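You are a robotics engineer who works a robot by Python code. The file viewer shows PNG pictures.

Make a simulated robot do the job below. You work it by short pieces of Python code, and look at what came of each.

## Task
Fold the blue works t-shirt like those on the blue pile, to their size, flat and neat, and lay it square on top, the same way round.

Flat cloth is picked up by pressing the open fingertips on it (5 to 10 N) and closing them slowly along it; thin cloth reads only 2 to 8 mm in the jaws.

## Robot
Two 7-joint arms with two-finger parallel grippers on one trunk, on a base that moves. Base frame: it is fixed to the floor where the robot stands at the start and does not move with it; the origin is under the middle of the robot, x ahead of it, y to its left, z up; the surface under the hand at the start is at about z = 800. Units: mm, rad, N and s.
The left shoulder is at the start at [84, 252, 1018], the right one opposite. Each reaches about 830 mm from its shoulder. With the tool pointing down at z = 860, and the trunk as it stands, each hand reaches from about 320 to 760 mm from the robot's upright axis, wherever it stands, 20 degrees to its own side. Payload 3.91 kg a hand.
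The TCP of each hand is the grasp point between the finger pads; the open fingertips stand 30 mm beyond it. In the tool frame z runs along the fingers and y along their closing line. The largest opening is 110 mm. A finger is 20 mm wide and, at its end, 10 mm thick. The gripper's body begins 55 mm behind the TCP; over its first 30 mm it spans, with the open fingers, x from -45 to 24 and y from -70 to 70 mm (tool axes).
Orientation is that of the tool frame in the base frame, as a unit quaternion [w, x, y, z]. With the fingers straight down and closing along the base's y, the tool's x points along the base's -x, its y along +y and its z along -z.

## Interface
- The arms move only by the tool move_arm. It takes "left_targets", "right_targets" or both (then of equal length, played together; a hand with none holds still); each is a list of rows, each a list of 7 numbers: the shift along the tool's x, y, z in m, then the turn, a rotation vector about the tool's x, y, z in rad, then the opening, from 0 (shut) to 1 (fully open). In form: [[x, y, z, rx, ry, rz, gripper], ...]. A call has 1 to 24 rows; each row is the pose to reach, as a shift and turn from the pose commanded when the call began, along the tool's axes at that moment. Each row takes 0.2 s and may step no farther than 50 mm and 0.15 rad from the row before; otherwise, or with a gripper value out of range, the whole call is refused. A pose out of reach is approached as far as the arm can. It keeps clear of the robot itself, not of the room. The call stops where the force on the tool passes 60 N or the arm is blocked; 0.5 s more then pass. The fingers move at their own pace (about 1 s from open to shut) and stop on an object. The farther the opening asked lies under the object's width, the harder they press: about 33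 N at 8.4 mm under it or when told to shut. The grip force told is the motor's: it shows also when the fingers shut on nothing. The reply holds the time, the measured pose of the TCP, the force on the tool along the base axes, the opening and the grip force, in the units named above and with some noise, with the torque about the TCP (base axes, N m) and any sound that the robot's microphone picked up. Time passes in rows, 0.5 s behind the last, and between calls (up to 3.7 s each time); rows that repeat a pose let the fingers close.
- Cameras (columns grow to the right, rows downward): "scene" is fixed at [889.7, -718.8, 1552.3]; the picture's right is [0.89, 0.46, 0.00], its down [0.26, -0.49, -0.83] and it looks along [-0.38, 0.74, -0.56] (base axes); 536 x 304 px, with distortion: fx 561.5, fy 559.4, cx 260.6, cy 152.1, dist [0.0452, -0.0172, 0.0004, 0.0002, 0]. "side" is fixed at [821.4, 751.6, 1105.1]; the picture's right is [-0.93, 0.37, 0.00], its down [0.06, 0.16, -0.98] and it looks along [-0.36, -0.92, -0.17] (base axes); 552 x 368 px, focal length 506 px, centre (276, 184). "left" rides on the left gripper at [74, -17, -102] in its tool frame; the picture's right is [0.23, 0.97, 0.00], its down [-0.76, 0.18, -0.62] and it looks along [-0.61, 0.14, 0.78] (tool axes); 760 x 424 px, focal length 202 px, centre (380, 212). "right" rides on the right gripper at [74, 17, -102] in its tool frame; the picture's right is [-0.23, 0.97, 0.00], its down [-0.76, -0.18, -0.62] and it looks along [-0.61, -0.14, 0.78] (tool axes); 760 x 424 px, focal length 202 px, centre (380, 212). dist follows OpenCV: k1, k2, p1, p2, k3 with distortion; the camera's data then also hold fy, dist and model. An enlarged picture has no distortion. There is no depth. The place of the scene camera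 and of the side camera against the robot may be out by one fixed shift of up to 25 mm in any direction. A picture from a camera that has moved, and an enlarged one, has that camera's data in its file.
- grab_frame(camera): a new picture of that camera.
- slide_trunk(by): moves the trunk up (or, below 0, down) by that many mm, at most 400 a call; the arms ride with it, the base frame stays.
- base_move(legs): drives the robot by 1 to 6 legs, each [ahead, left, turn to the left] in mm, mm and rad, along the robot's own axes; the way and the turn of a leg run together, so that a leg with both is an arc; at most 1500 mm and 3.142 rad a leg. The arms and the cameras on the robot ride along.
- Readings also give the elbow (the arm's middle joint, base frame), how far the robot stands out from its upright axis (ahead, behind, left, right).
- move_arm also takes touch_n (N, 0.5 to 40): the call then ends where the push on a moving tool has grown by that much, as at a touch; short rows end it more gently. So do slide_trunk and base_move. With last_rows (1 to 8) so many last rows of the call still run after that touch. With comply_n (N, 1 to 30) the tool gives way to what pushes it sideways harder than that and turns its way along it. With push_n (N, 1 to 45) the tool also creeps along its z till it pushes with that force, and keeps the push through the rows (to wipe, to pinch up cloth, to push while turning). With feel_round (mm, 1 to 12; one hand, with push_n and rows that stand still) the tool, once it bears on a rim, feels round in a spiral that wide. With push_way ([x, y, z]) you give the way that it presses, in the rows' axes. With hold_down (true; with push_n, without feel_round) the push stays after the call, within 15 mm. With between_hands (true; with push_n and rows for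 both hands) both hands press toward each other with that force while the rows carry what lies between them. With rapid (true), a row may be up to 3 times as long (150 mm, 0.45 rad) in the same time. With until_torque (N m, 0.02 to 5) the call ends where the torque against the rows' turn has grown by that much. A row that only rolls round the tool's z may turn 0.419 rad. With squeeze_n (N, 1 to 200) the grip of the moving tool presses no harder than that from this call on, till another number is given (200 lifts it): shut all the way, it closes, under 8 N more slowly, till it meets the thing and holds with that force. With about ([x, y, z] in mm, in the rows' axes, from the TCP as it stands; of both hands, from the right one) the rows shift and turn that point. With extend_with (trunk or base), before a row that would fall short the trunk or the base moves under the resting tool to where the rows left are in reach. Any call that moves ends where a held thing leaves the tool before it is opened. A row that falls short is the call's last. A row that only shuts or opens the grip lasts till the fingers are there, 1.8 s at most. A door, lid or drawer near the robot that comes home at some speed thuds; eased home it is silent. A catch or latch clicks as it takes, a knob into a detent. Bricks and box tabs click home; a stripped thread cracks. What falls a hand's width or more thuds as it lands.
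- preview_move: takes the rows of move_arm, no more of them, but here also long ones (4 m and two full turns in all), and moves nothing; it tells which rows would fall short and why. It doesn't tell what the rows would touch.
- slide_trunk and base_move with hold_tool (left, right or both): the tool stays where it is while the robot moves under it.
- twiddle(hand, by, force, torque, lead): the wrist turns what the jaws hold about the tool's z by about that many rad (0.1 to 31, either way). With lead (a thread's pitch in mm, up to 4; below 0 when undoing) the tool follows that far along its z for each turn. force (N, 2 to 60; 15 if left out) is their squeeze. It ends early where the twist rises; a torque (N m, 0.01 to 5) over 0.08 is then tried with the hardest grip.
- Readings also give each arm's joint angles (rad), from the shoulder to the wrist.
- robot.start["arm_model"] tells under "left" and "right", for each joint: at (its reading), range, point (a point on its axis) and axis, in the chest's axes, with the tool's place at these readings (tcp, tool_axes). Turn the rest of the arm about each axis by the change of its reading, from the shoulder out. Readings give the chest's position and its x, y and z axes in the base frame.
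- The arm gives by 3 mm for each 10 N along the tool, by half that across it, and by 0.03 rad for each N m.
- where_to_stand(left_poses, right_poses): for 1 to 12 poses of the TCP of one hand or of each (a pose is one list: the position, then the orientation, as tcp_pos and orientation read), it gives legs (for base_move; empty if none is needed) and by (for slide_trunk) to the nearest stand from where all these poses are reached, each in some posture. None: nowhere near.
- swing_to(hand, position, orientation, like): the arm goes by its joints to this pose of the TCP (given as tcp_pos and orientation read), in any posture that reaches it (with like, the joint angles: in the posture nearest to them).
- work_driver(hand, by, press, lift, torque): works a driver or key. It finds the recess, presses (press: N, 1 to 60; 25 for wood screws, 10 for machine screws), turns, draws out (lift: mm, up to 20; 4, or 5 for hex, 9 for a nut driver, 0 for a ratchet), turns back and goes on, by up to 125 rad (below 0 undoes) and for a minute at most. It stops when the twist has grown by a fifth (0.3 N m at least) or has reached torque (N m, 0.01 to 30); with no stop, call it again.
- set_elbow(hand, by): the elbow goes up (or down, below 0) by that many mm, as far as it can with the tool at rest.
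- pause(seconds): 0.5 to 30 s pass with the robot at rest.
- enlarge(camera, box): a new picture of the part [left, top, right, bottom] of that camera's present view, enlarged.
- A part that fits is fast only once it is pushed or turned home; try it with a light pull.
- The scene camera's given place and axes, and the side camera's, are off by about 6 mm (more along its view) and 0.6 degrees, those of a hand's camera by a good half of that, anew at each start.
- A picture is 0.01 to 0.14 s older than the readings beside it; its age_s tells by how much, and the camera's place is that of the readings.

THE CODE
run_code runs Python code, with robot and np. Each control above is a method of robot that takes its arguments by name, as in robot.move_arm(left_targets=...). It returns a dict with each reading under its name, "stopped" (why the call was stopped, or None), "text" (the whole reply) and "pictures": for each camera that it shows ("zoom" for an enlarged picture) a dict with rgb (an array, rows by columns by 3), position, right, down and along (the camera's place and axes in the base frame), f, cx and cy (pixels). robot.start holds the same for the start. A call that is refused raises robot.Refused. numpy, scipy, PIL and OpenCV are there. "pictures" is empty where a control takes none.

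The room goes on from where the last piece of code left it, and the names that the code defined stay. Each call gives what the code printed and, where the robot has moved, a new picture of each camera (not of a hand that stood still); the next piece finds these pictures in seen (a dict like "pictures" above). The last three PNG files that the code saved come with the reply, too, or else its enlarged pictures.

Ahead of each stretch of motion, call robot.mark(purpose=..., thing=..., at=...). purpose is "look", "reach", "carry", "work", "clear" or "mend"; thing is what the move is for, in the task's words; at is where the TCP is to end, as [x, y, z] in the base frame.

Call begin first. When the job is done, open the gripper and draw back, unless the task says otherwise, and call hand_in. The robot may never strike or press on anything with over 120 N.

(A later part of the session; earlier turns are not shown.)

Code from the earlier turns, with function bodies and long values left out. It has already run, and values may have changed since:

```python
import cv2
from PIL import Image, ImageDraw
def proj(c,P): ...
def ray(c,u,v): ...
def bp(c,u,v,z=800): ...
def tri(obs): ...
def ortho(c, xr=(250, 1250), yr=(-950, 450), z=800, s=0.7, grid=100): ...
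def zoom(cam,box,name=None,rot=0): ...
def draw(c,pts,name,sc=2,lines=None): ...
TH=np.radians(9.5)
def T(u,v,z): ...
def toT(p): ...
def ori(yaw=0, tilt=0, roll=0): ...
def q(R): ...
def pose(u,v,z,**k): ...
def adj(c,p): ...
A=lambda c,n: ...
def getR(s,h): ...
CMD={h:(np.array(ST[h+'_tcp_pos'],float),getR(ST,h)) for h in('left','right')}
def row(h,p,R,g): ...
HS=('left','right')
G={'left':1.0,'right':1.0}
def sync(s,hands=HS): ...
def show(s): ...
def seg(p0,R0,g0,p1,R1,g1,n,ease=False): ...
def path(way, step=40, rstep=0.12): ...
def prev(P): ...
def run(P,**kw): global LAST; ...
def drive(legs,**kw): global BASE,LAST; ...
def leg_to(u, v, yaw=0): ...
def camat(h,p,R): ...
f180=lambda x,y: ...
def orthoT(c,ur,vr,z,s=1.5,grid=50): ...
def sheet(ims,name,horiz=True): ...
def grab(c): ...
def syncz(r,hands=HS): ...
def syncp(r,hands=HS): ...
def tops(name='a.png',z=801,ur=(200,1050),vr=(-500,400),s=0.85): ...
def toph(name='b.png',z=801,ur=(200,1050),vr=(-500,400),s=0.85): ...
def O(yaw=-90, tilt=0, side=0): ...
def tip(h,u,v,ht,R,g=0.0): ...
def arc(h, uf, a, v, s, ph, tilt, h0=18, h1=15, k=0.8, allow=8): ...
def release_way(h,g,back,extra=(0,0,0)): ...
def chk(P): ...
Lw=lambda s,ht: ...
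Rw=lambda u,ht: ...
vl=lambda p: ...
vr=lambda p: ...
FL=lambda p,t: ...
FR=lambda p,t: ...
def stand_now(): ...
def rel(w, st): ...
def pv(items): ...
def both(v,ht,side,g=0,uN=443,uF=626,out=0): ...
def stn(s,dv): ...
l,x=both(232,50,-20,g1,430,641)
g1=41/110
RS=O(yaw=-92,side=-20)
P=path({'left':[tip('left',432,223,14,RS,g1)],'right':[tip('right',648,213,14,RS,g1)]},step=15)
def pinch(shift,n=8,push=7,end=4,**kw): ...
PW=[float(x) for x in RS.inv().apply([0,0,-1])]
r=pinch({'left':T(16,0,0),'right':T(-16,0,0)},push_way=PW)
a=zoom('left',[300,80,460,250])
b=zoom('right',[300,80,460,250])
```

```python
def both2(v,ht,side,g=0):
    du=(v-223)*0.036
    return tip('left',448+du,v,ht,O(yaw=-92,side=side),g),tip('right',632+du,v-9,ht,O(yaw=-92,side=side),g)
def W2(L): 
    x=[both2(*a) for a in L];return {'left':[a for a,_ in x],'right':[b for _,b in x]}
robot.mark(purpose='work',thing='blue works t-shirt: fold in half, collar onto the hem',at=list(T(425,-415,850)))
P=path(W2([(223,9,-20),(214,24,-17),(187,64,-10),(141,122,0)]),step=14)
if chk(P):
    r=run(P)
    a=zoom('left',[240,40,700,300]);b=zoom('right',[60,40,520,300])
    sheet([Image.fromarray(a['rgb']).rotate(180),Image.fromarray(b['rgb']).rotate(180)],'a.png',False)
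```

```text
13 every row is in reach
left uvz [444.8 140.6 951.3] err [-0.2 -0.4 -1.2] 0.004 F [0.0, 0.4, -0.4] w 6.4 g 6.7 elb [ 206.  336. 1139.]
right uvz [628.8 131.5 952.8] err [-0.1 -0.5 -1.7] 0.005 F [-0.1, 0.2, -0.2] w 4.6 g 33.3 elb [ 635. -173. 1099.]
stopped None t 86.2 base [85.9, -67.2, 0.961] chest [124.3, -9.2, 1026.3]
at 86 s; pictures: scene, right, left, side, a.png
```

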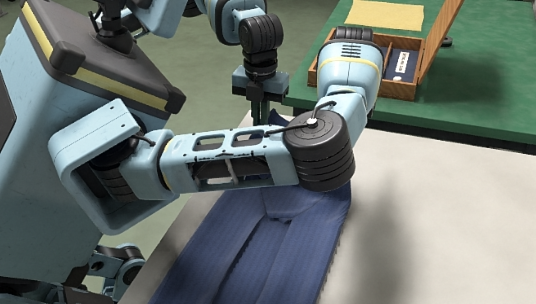

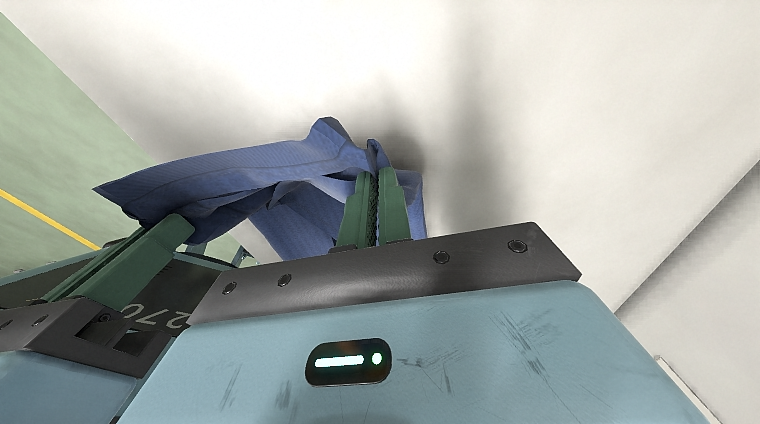

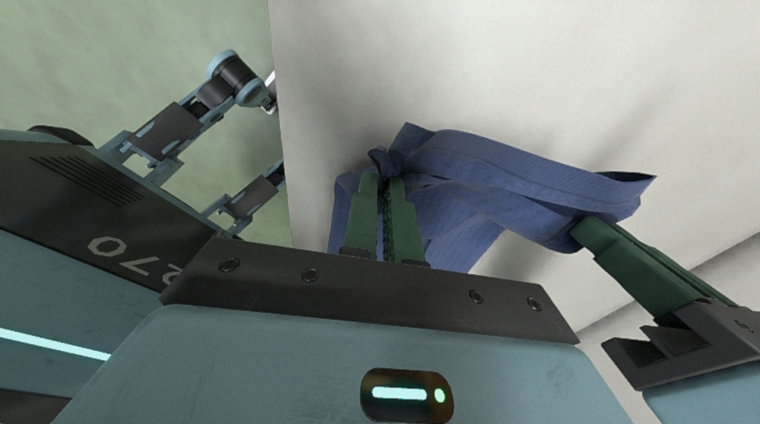

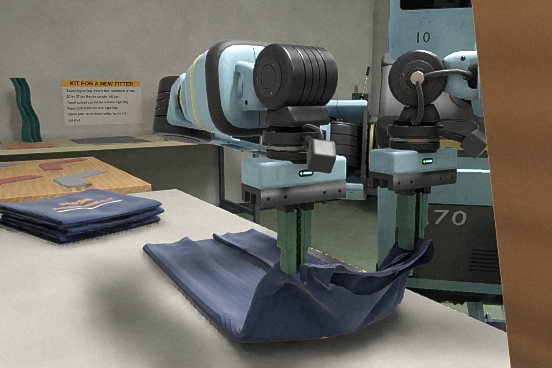

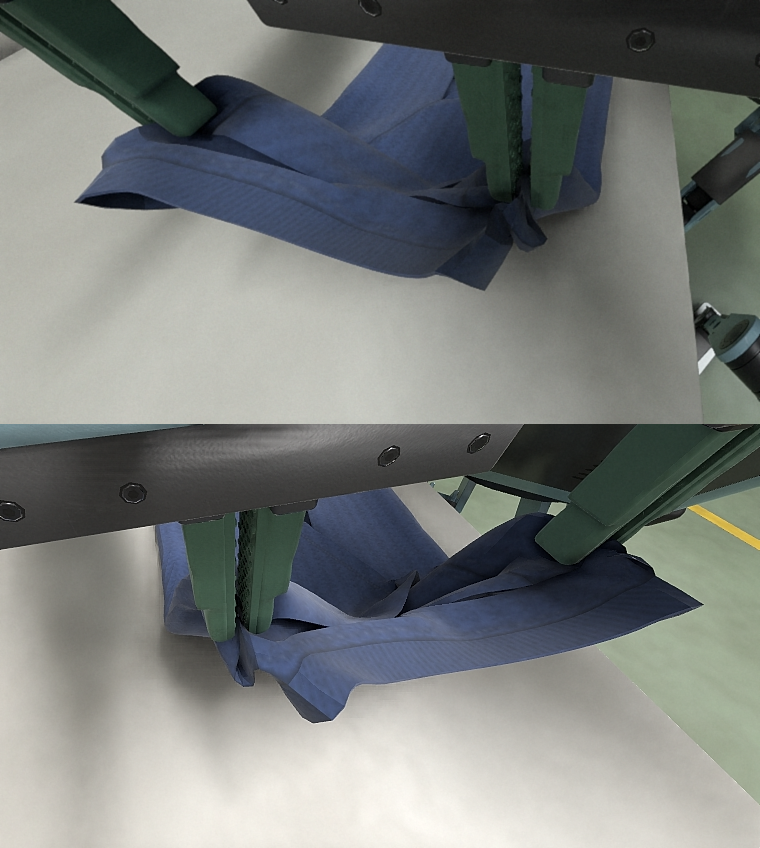

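```python
r=drive([leg_to(72,-258,45)],hold_tool='both');syncp(r);print(stand_now())
P=path(W2([(83,192,18),(26,255,38)]),step=18)
if chk(P):
    r=run(P)
```

```text
left uvz [442.1 141.1 951.2] err [-2.9 -0.4 -1.3] 0.004 F [0.0, 0.0, -0.2] w 6.4 g 6.5 elb [ 148.  232. 1117.]
right uvz [626.7 132.1 952.1] err [-2.3 -0.3 -2.4] 0.005 F [-0.2, 0.1, -0.3] w 4.6 g 32.2 elb [ 556. -165. 1097.]
stopped None t 90.5 base [108.3, -244.2, 0.954] chest [150.6, -185.3, 1025.7]
(np.float64(66.51010529530468), np.float64(-258.7255996101033), np.float64(45.160173655480534))
11 left hand would fall short: row 11 (row 11: the arm would meet the robot's body; short by 14.0 mm and 0.052 rad; the last pose is in reach with the trunk moved by 200.0 mm; with extend_with the robot looks for a place from which the rows are in reach)
at 91 s; pictures: scene, side
```

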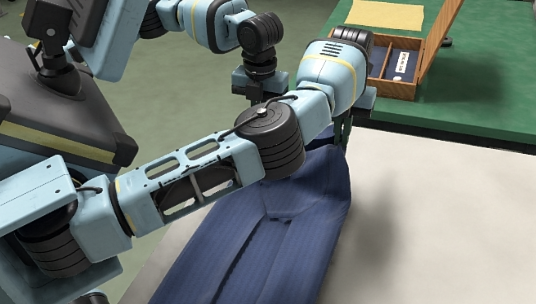

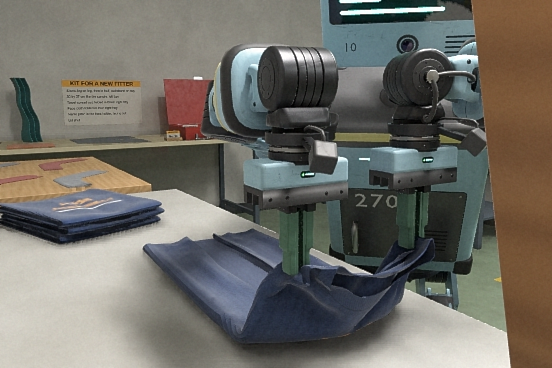

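```python
P=path(W2([(85,192,15),(32,255,31)]),step=18)
if chk(P):
    r=run(P)
    s=stand_now()
    r=drive([leg_to(s[0]-8.5,s[1]-236,s[2])]);syncp(r);print(stand_now())
    tops(ur=(300,750),z=808)
```

```text
11 every row is in reach
left uvz [ 441.6   15.9 1080.7] err [ 0.6 -0.5 -0.5] 0.005 F [1.2, -0.1, -0.6] w 6.4 g 6.3 elb [ 189.   93. 1221.]
right uvz [ 624.4    7.4 1083.2] err [-0.7 -0.2 -0. ] 0.005 F [-0.2, -0.4, -0.5] w 4.6 g 33.1 elb [ 626. -371. 1117.]
stopped None t 93.4 base [108.3, -244.3, 0.954] chest [150.7, -185.5, 1026.7]
left uvz [ 437.3 -224.1 1081.4] err [-2.5 -5.6  0.2] 0.007 F [1.5, -0.3, -0.7] w 6.4 g 6.5 elb [ 186. -144. 1222.]
right uvz [ 620.5 -233.3 1083.1] err [-3.4 -4.6 -0.1] 0.003 F [-0.2, -0.6, -0.2] w 4.6 g 33.4 elb [ 621. -610. 1117.]
stopped None t 95.4 base [144.1, -473.9, 0.946] chest [185.4, -421.1, 1026.6]
(np.float64(63.907694764139904), np.float64(-491.18410657301763), np.float64(44.701807419375875))
at 96 s; pictures: scene, right, left, side, a.png
```

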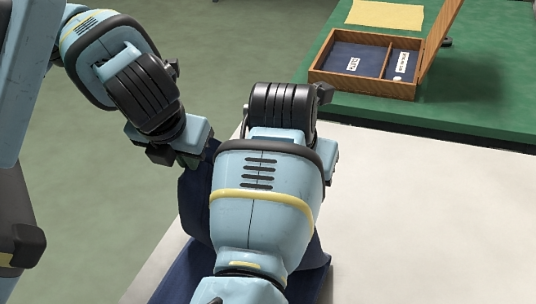

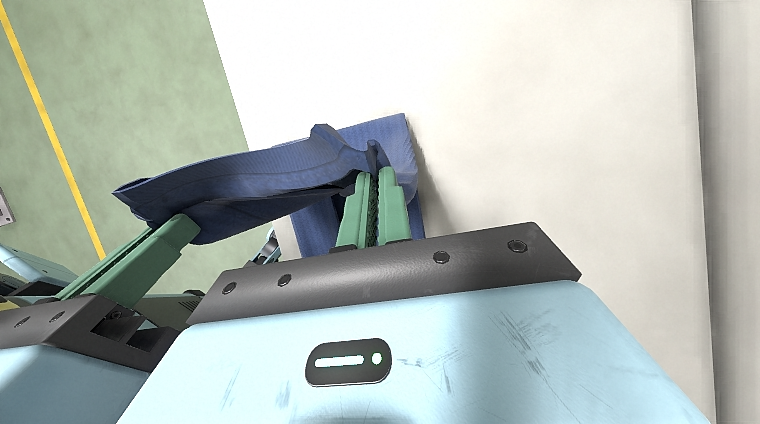

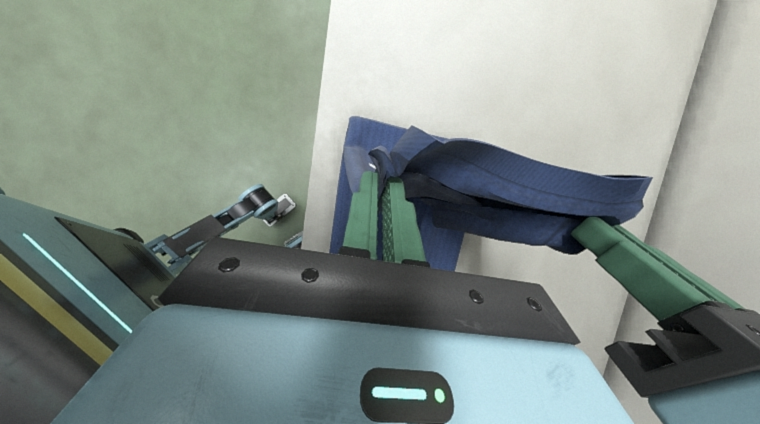

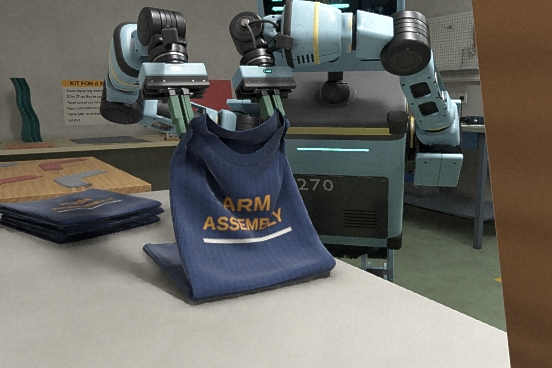

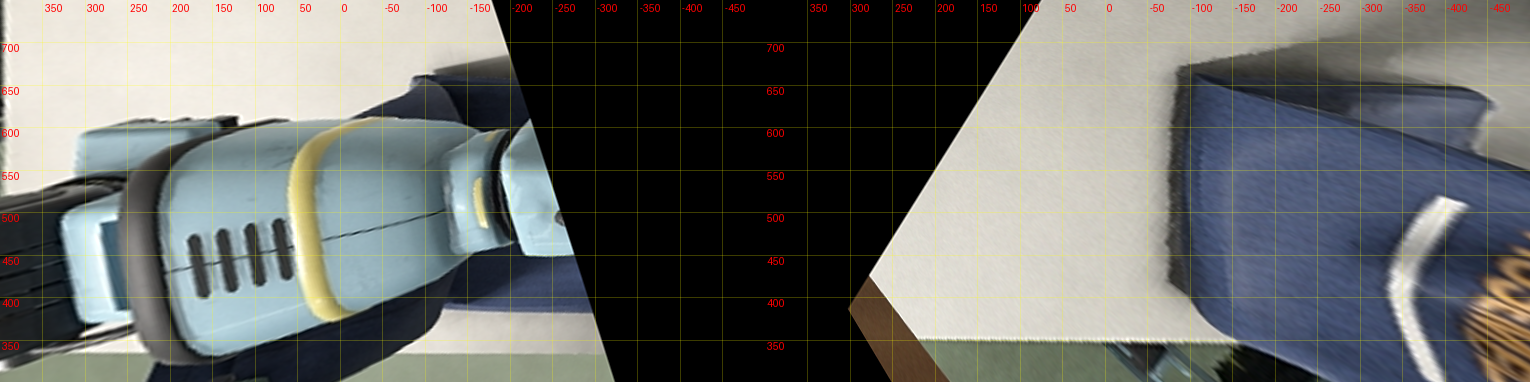

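```python
cl,cr=grab('left'),grab('right');sdc=A(grab('side'),'side')
for z in(810,820,830): print(z,toT(bp(cl,351,116,z)).round(),toT(bp(cl,410,127,z)).round(),toT(bp(cr,404,113,z)).round(),toT(bp(cr,340,129,z)).round())
print(toT(tri([(cl,351,116),(sdc,335,264)])[0]).round(),toT(tri([(cr,404,113),(sdc,196,293)])[0]).round())
zoom('side',[130,95,350,315],'a.png')
a=zoom('left',[300,90,520,290]);b=zoom('right',[240,90,460,290])
sheet([Image.fromarray(a['rgb']),Image.fromarray(b['rgb'])],'b.png',False)
```

```text
810 [391. -92. 810.] [503. -90. 810.] [662. -98. 810.] [537. -93. 810.]
820 [392. -95. 820.] [501. -93. 820.] [ 662. -102.  820.] [540. -96. 820.]
830 [393. -98. 830.] [499. -96. 830.] [ 661. -105.  830.] [543. -99. 830.]
[392. -95. 821.] [ 660. -101.  821.]
at 97 s; pictures: a.png, b.png
```

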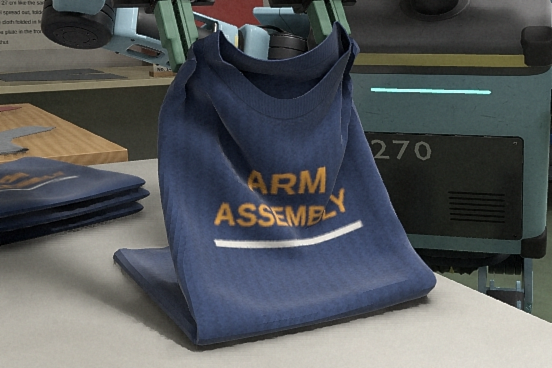

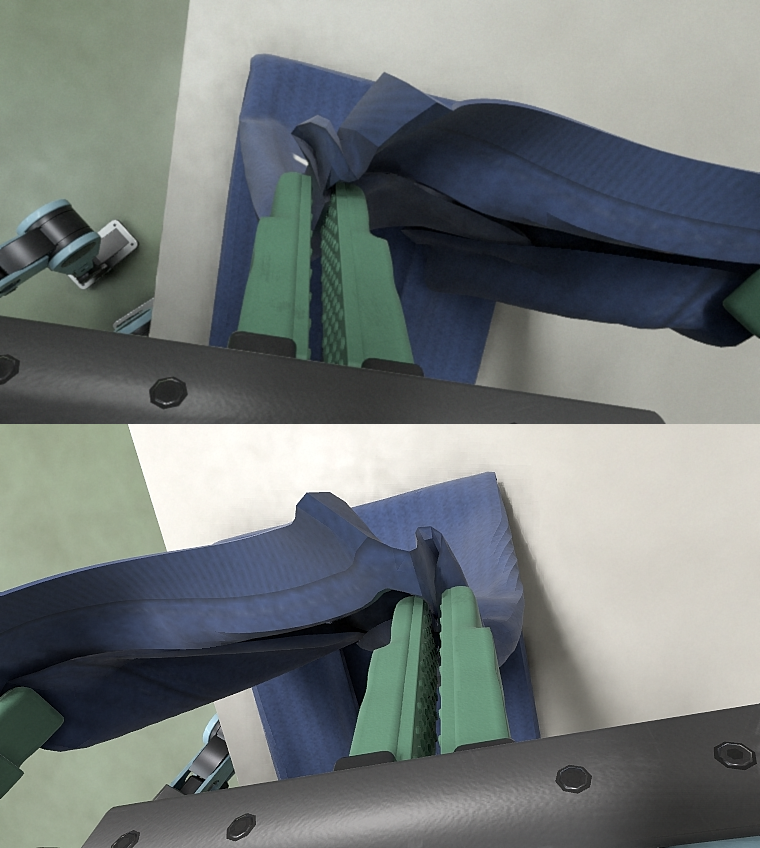

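```python
def both2(v,ht,side,g=0):
    du=(v-223)*0.043;off=-9+5*np.clip((-v-210)/180,0,1)
    return tip('left',448+du,v,ht,O(yaw=-92,side=side),g),tip('right',632+du,v+off,ht,O(yaw=-92,side=side),g)
cur=lambda h:(CMD[h][0],CMD[h][1],G[h])
for s2,te in [((64,-725,45),46),((64,-735,45),48),((75,-750,45),50),((64,-735,42),48)]:
    it=[(s2,cur('left'),cur('right')),(s2,*both2(-290,165,42)),(s2,*both2(-346,95,te)),(s2,*both2(-393,30,te)),(s2,*both2(-420,60,te-5,0.4))]
    print(s2,te);pv(it)
```

```text
(64, -725, 45) 46
right hand would fall short: row 1 (row 1: the arm is stretched; short by 5.0 mm and 0.0 rad; another posture of the arm reaches the last pose; with extend_with the robot looks for a place from which the rows are in reach)
(64, -735, 45) 48
left hand would fall short: row 4 (row 4: the arm would meet the robot's body; short by 20.0 mm and 0.0 rad; another posture of the arm reaches the last pose; with extend_with the robot looks for a place from which the rows are in reach)
right hand would fall short: row 1 (row 1: the arm is stretched; short by 15.0 mm and 0.0 rad; another posture of the arm reaches the last pose; with extend_with the robot looks for a place from which the rows are in reach)
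(75, -750, 45) 50
right hand would fall short: row 1 (row 1: the arm is stretched; short by 23.0 mm and 0.0 rad; another posture of the arm reaches the last pose; with extend_with the robot looks for a place from which the rows are in reach)
(64, -735, 42) 48
right hand would fall short: row 1 (row 1: the arm is stretched; short by 33.0 mm and 0.0 rad; another posture of the arm reaches the last pose; with extend_with the robot looks for a place from which the rows are in reach)
at 97 s; pictures: scene, side
```

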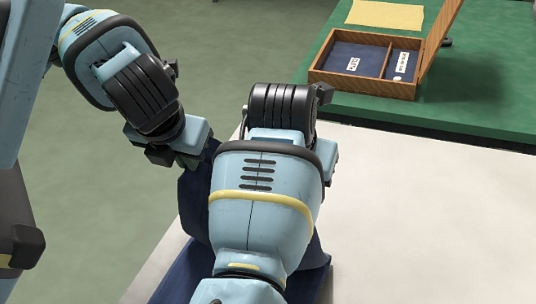

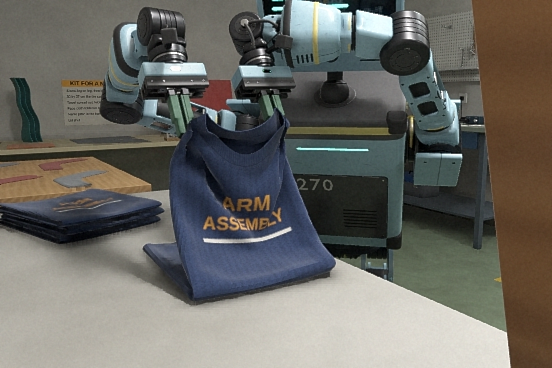

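```python
l0=both2(-224,236,27)[0];r0=both2(-224,236,46)[1]
s2=(58,-748,44)
pv([(s2,l0,r0),(s2,both2(-290,165,40)[0],both2(-290,165,48)[1]),(s2,*both2(-346,95,48)),(s2,*both2(-393,30,50)),(s2,*both2(-415,60,45,0.4))])
P=path({'left':[l0],'right':[r0]},step=15,rstep=0.08);chk(P)
```

```text
every row is in reach
4 every row is in reach
at 97 s; pictures: scene, side
```

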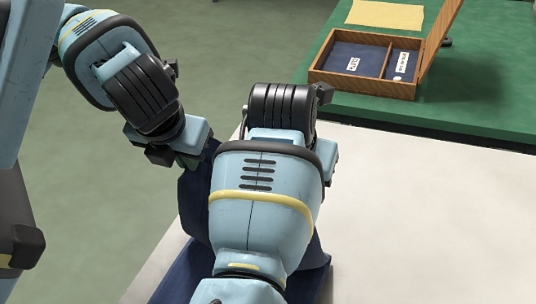

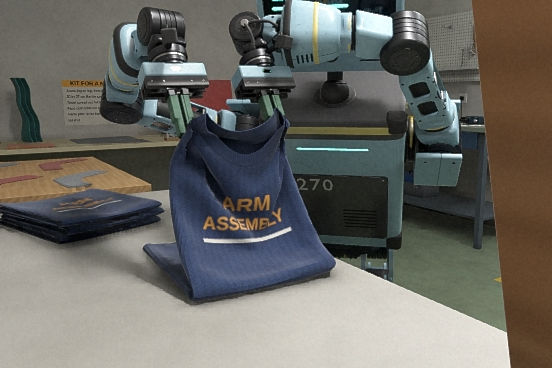

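```python
r=run(P)
r=drive([leg_to(58,-750,44)],hold_tool='both');syncp(r);print(stand_now())
W=W2([(-290,165,42),(-346,95,48),(-376,55,50)]);W['right'][0]=both2(-290,165,48)[1]
P=path(W,step=16)
if chk(P):
    r=run(P)
    cl,cr=grab('left'),grab('right')
    zoom('side',[130,170,350,315],'a.png')
    toph(ur=(300,750),vr=(-500,0),z=815,s=1.4)
```

```text
left uvz [ 429.3 -235.8 1062.6] err [ 0.2  1.9 -0.6] 0.006 F [0.8, 0.1, -0.6] w 6.4 g 6.8 elb [ 186. -133. 1214.]
right uvz [ 612.7 -252.5 1059.1] err [-0.3  1.7 -0.2] 0.008 F [-0.4, -0.5, 0.0] w 4.6 g 32.6 elb [ 625. -675. 1076.]
stopped None t 98.5 base [144.1, -473.8, 0.946] chest [184.9, -419.5, 1026.5]
left uvz [ 430.9 -237.9 1062.7] err [ 2.2  0.1 -0.5] 0.003 F [1.1, 0.2, -0.5] w 6.4 g 6.0 elb [ 128. -288. 1182.]
right uvz [ 615.  -254.7 1059.2] err [ 2.3 -0.1 -0.1] 0.002 F [-0.5, -0.6, 0.0] w 4.6 g 32.8 elb [ 554. -679. 1097.]
stopped None t 104.5 base [180.6, -737.8, 0.934] chest [224.5, -677.6, 1026.1]
(np.float64(56.35105603361603), np.float64(-757.4891144326077), np.float64(44.01425806521889))
17 every row is in reach
left uvz [ 423.  -398.7  874.7] err [ 0.7  0.4 -0.1] 0.006 F [2.0, 0.0, -0.4] w 6.4 g 6.4 elb [ 218. -351. 1125.]
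right uvz [ 606.6 -402.6  876.3] err [ 0.2  0.8 -0.5] 0.004 F [-0.5, -0.1, 0.3] w 4.6 g 32.9 elb [ 629. -856. 1002.]
stopped None t 108.6 base [180.6, -737.9, 0.934] chest [224.5, -677.5, 1026.4]
at 109 s; pictures: scene, right, left, side, a.png, b.png
```

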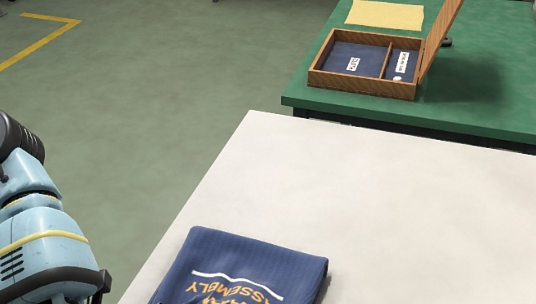

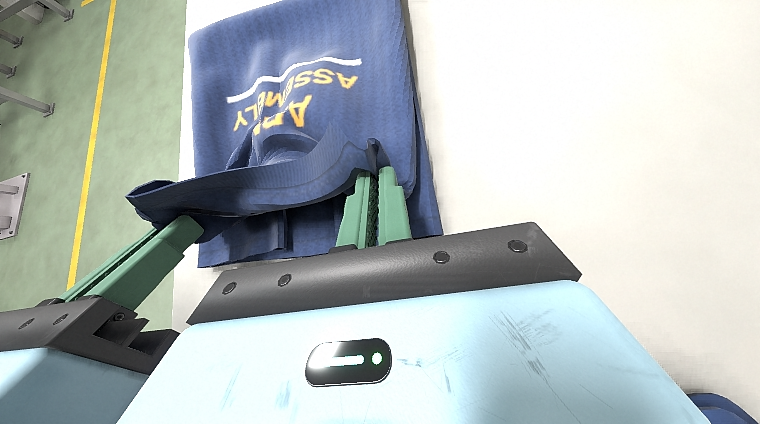

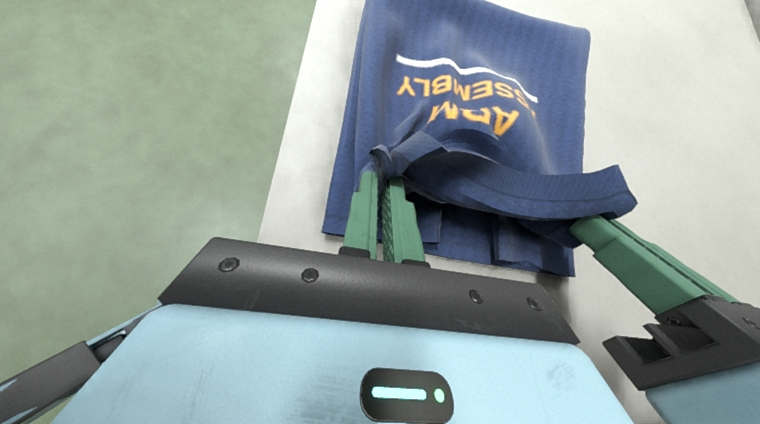

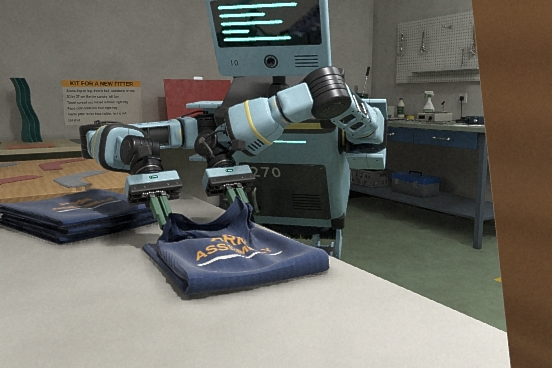

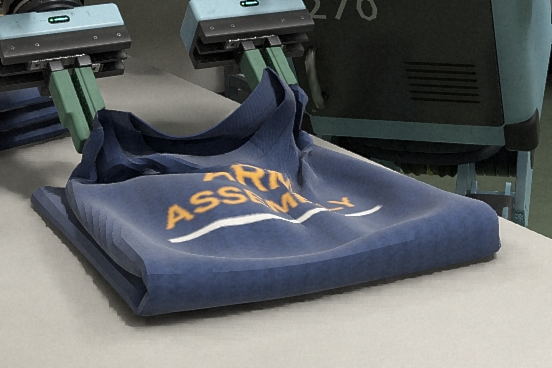

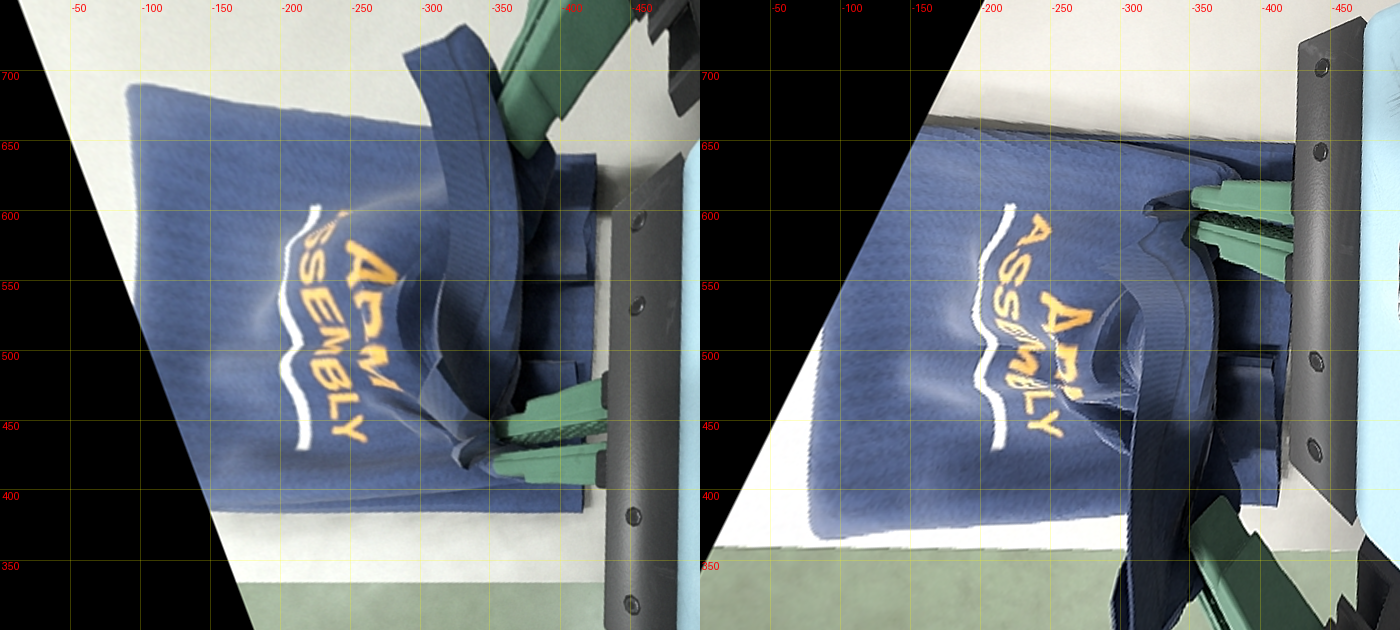

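```python
def sh(w,du=0,dv=0,dz=0): return (w[0]+T(du,dv,dz),w[1],w[2])
l,x=both2(-400,30,52)
P=path({'left':[sh(l,-4)],'right':[sh(x,4)]},step=8)
if chk(P):
    r=run(P)
    zoom('side',[130,190,340,315],'a.png')
    toph(ur=(300,750),vr=(-500,0),z=818,s=1.4)
```

```text
5 every row is in reach
left uvz [ 418.6 -423.1  848.5] err [ 1.3  0.8 -0.5] 0.002 F [2.1, 0.2, -0.4] w 6.4 g 6.6 elb [ 233. -351. 1073.]
right uvz [ 610.3 -427.4  850.9] err [ 1.1  0.4 -0.1] 0.003 F [-0.8, 0.0, 1.1] w 4.6 g 33.0 elb [ 630. -884.  991.]
stopped None t 110.6 base [180.6, -737.9, 0.934] chest [224.4, -677.7, 1027.2]
at 111 s; pictures: scene, right, left, side, a.png, b.png
```

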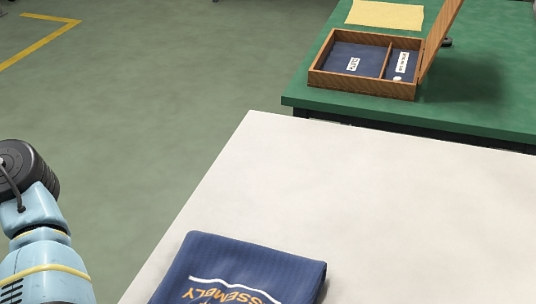

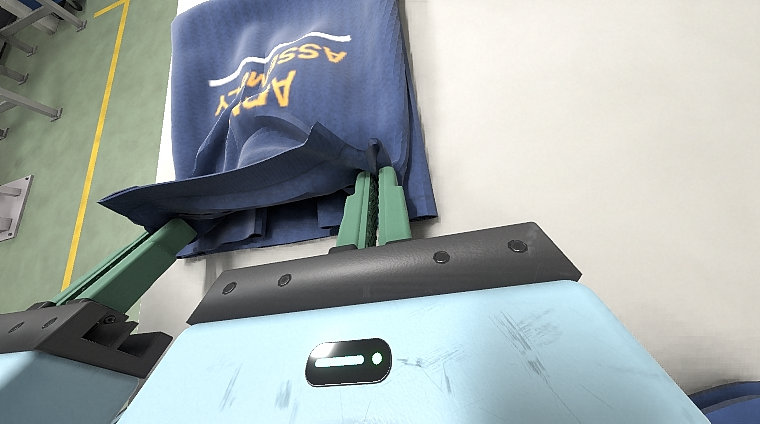

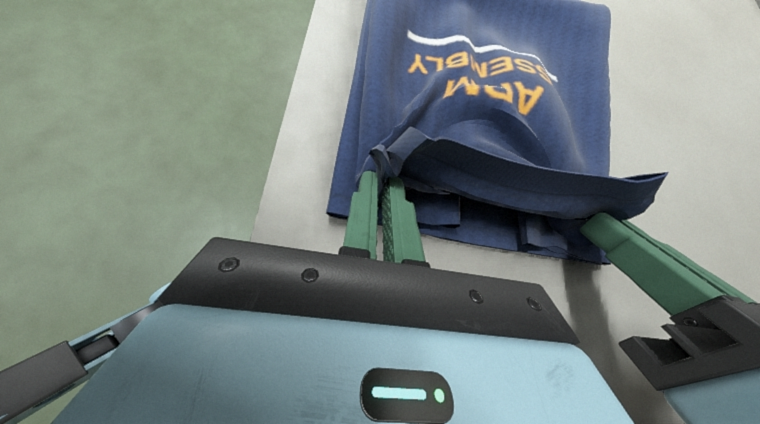

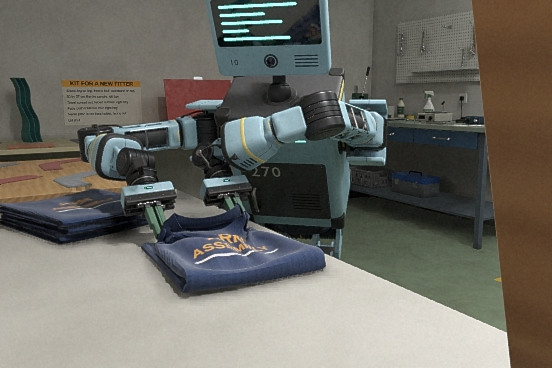

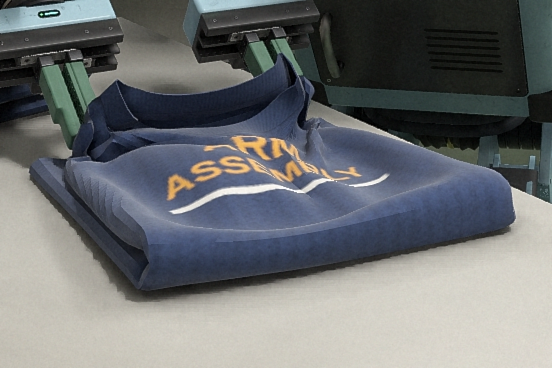

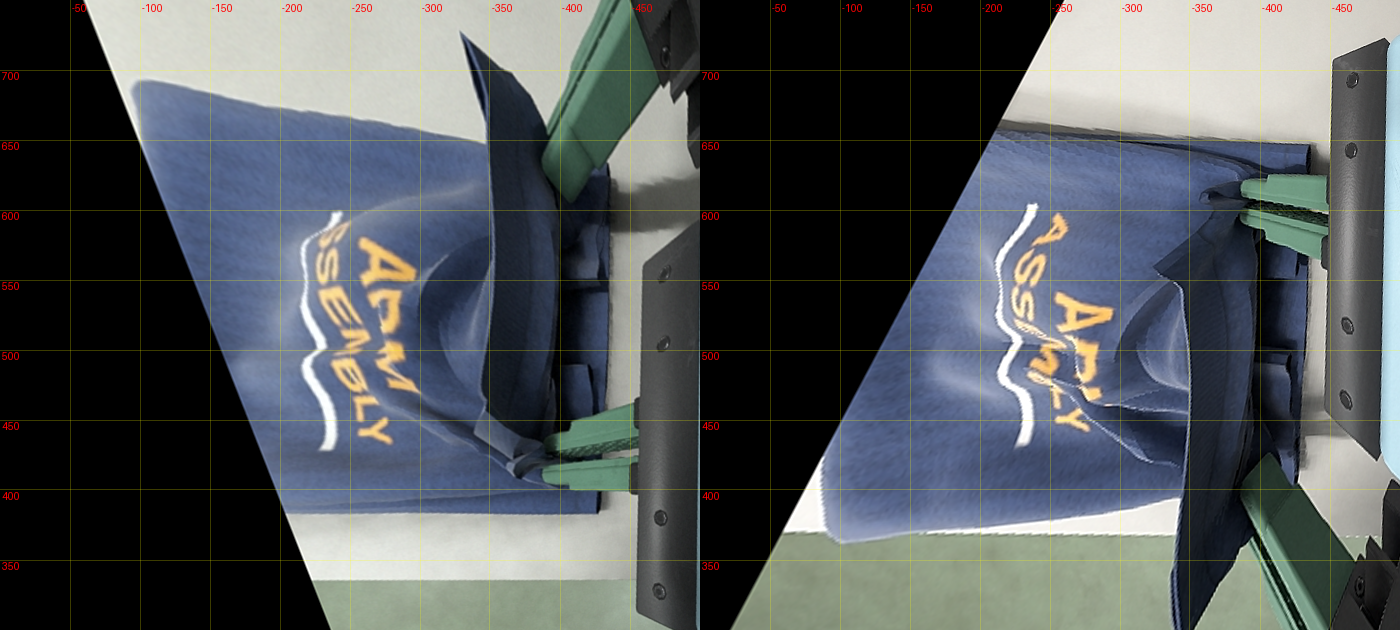

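```python
robot.mark(purpose='clear',thing='blue works t-shirt',at=list(T(400,-470,900)))
pl,Rl=CMD['left'];pr,Rr=CMD['right']
def rel_w(p,R,s):
    z=R.apply([0,0,1])
    return [(p+T(s*4,0,0),R,16/110),(p+T(s*12,0,0),R,30/110),(p+T(s*21,0,0),R,48/110),(p+T(s*23,0,0)-z*8,R,48/110),(p+T(s*25,0,0)-z*30+[0,0,4],R,48/110)]
wl=rel_w(pl,Rl,-1)+[tip('left',392,-440,85,O(yaw=-92,side=30),48/110)]
wr=rel_w(pr,Rr,1)+[tip('right',634,-445,85,O(yaw=-92,side=30),48/110)]
P=path({'left':wl,'right':wr},step=15)
if chk(P):
    r=run(P)
    zoom('side',[130,190,340,315],'a.png')
    toph(ur=(300,750),vr=(-500,0),z=818,s=1.4)
```

```text
10 left hand would fall short: row 6 (row 6: the arm would meet the robot's body; short by 12.0 mm and 0.0 rad; another posture of the arm reaches the last pose; with extend_with the robot looks for a place from which the rows are in reach)
at 111 s; pictures: scene, side
```

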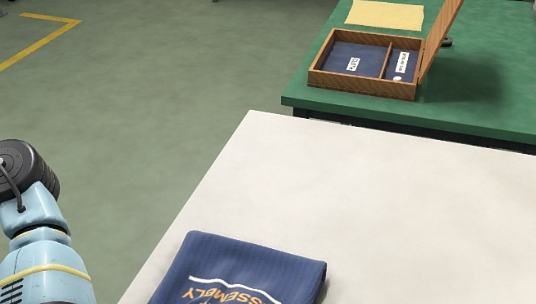

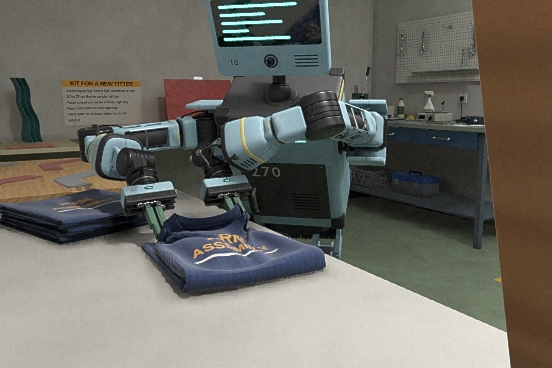

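```python
wl=rel_w(pl,Rl,-1)[:3]+[tip('left',395,-408,36,O(yaw=-92,side=47),48/110),tip('left',394,-428,52,O(yaw=-92,side=36),48/110),tip('left',396,-448,85,O(yaw=-92,side=22),48/110)]
wr=rel_w(pr,Rr,1)[:3]+[tip('right',632,-412,36,O(yaw=-92,side=47),48/110),tip('right',633,-432,52,O(yaw=-92,side=36),48/110),tip('right',632,-452,85,O(yaw=-92,side=22),48/110)]
P=path({'left':wl,'right':wr},step=15)
if chk(P):
    r=run(P)
    zoom('side',[130,190,340,315],'a.png')
    toph(ur=(300,750),vr=(-500,0),z=818,s=1.4)
```

```text
9 every row is in reach
left uvz [ 396.9 -460.1  913.1] err [ 1.  -0.7 -0.2] 0.001 F [0.8, 0.3, 0.0] w 47.7 g 0.0 elb [ 185. -310. 1130.]
right uvz [ 632.2 -463.5  915.6] err [ 0.2 -0.2  0.3] 0.003 F [-0.2, -0.1, -0.1] w 47.9 g 0.0 elb [ 626. -842. 1059.]
stopped None t 113.6 base [180.5, -737.9, 0.934] chest [224.5, -677.6, 1025.8]
at 114 s; pictures: scene, right, left, side, a.png, b.png
```

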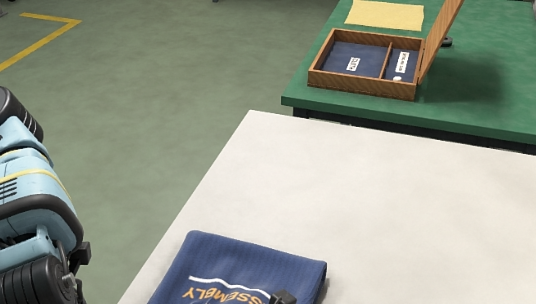

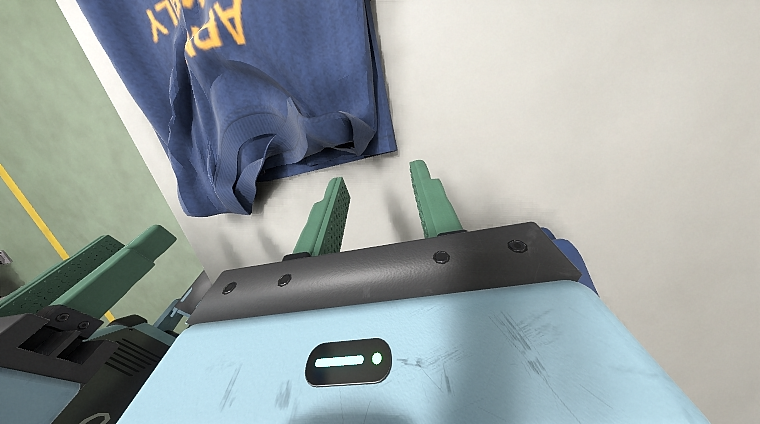

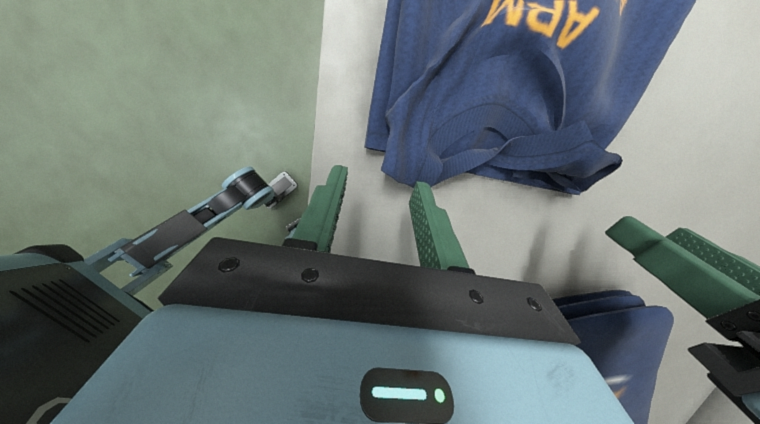

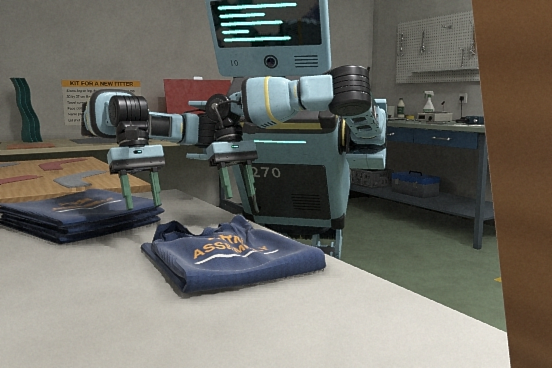

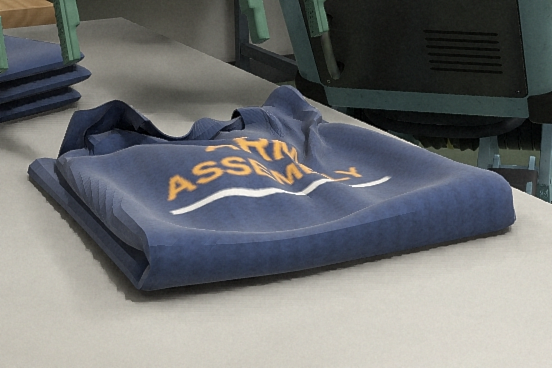

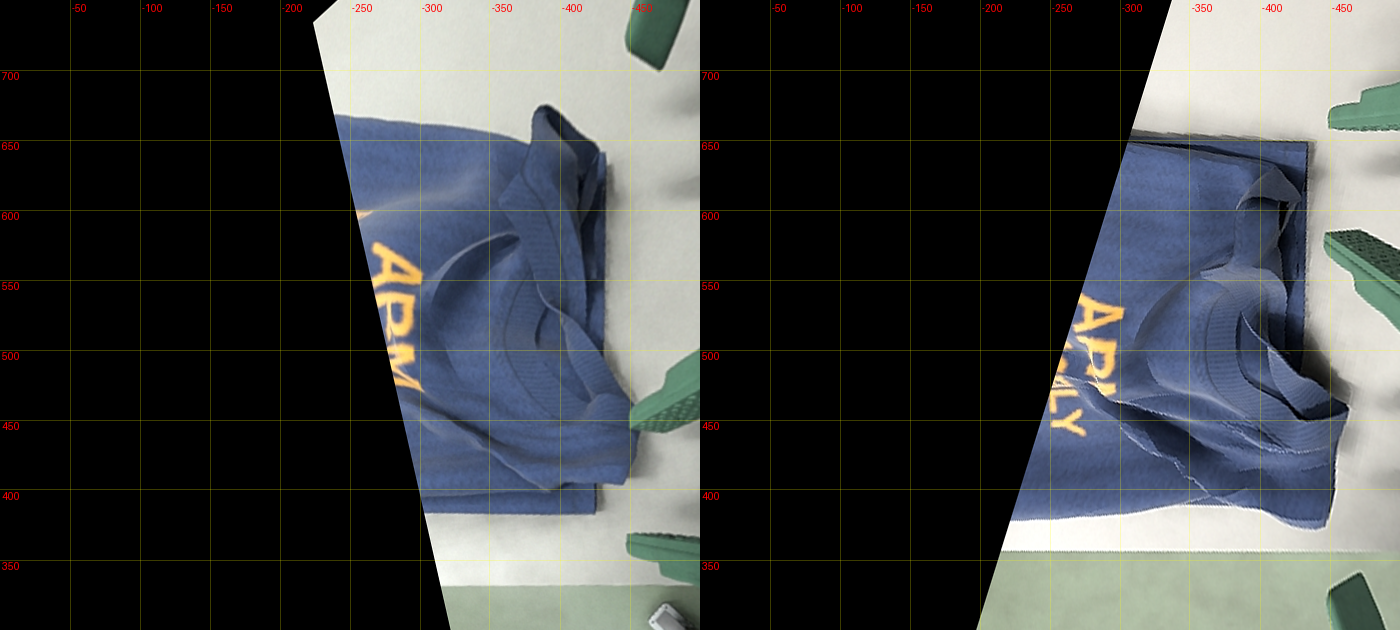

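```python
ZA=zoom('left',[350,0,660,215],'a.png');ZB=zoom('right',[140,0,420,230],'b.png');ZC=A(zoom('side',[140,205,280,275],'c.png'),'side')
```

```text
at 114 s; pictures: a.png, b.png, c.png
```

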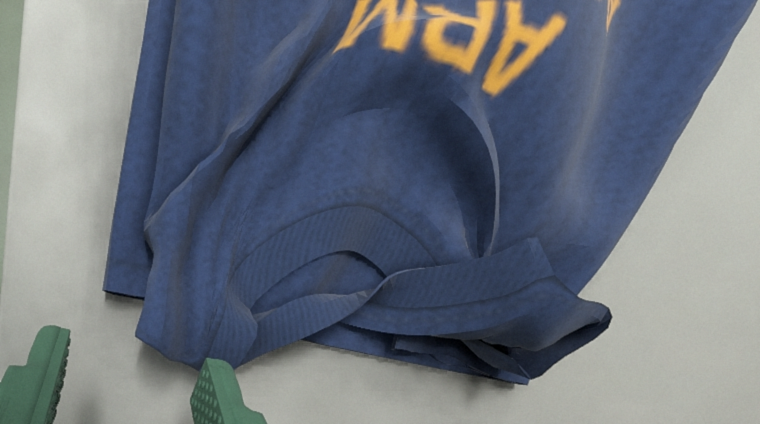

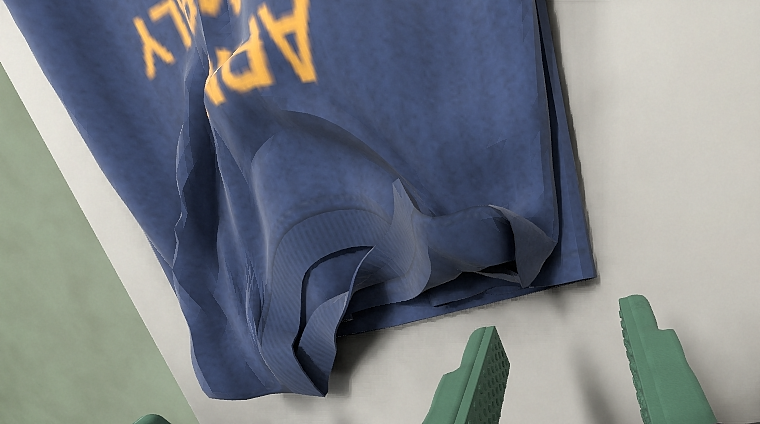

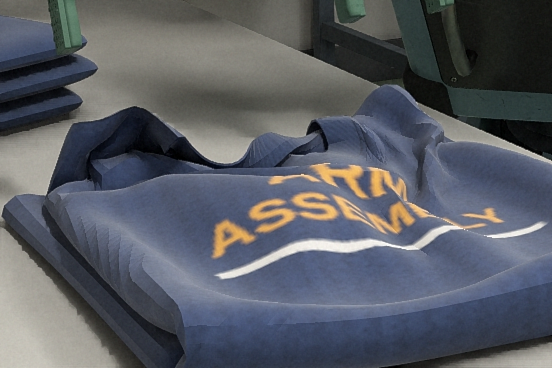

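```python
for n,o in {'far collar pt':[(ZA,536,238),(ZB,399,179)],'curl top':[(ZA,608,308),(ZB,500,207),(ZC,135,107)],'far corner':[(ZA,531,378),(ZB,527,287)],'near corner':[(ZA,137,335),(ZB,213,398)],'near collar pt':[(ZA,235,366),(ZB,326,394)],
 'A top':[(ZA,493,95),(ZB,311,82)],'M':[(ZA,336,52),(ZB,213,103)],'far hem':[(ZA,527,384),(ZB,596,277)],'front collar':[(ZA,345,252),(ZB,335,251)],'ridge':[(ZA,497,200),(ZB,380,160)]}.items():
    p,e=tri(o);print(n,toT(p).round(),e)
def heightmap(cams,ur,vr,zs=np.arange(798,872,2.),s=1.0,win=15):
    W=int((vr[1]-vr[0])*s);H=int((ur[1]-ur[0])*s)
    V=vr[1]-(np.arange(W)+.5)/s;U=ur[1]-(np.arange(H)+.5)/s
    UU,VV=np.meshgrid(U,V,indexing='ij');X=UU*np.cos(TH)-VV*np.sin(TH);Y=UU*np.sin(TH)+VV*np.cos(TH)
    gs=[cv2.GaussianBlur(np.log(c['rgb'].astype(np.float32).mean(2)+10),(0,0),1.2) for c in cams];sc=[]
    bl=lambda a,k:cv2.GaussianBlur(a,(0,0),k)
    for z in zs:
        I=[]
        for c,g in zip(cams,gs):
            uv=np.nan_to_num(proj(c,np.stack([X,Y,np.full_like(X,z)],-1)),nan=-1e4).astype(np.float32)-.5
            a=cv2.remap(g,uv[...,0],uv[...,1],cv2.INTER_LINEAR);a=a-bl(a,4);I.append(a/np.sqrt(bl(a*a,4)+1e-5))
        sc.append(bl(I[0]*I[1],win/2))
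    sc=np.array(sc);return zs[sc.argmax(0)],sc.max(0)
def hm_img(Hm,Q,ur,vr,z0=800,z1=860,s=2,thr=0.25):
    im=cv2.applyColorMap(np.clip((Hm-z0)/(z1-z0)*255,0,255).astype(np.uint8),cv2.COLORMAP_JET)[...,::-1].copy();im[Q<thr]=0
    im=Image.fromarray(im).resize((im.shape[1]*s,im.shape[0]*s),Image.NEAREST);d=ImageDraw.Draw(im)
    for i in range(15,Hm.shape[0],30):
        for j in range(15,Hm.shape[1],30):
            if Q[i,j]>thr: d.text((j*s-8,i*s-5),str(int(Hm[i,j]-800)),fill=(0,0,0))
    for x in range(int(np.ceil(ur[0]/50))*50,ur[1],50): d.text((2,(ur[1]-x)*s),str(x),fill=(255,255,255))
    for y in range(int(np.ceil(vr[0]/50))*50,vr[1],50): d.text(((vr[1]-y)*s,2),str(y),fill=(255,255,255))
    return im
ur,vr=(360,680),(-480,-230)
Hm,Q=heightmap([ZA,ZB],ur,vr);sheet([hm_img(Hm,Q,ur,vr),orthoT(ZB,ur,vr,828,s=2),orthoT(ZA,ur,vr,828,s=2)],'a.png')
```

```text
far collar pt [ 571. -369.  853.] [array([-1.4,  1.8]), array([-0.9, -1.8])]
curl top [ 602. -392.  867.] [array([-4.5, -2.6]), array([-33.5,  -1.1]), array([-28.8,   5.9])]
far corner [ 614. -429.  842.] [array([-0.8,  1.6]), array([-0.5, -1.7])]
near corner [ 402. -444.  838.] [array([-0.6,  3.1]), array([-1. , -2.3])]
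near collar pt [ 461. -457.  820.] [array([-1.9,  9.6]), array([-2.9, -7.9])]
A top [ 538. -314.  838.] [array([-1.2,  1.8]), array([-1. , -1.6])]
M [ 471. -300.  820.] [array([ 3.7, -8.3]), array([4.9, 6.6])]
far hem [ 648. -433.  812.] [array([-0.7,  1.4]), array([-0.4, -1.5])]
front collar [ 504. -383.  818.] [array([ 0.4, -0.9]), array([0.4, 0.8])]
ridge [ 558. -353.  838.] [array([-1.9,  2.8]), array([-1.4, -2.7])]
at 114 s; pictures: a.png
```

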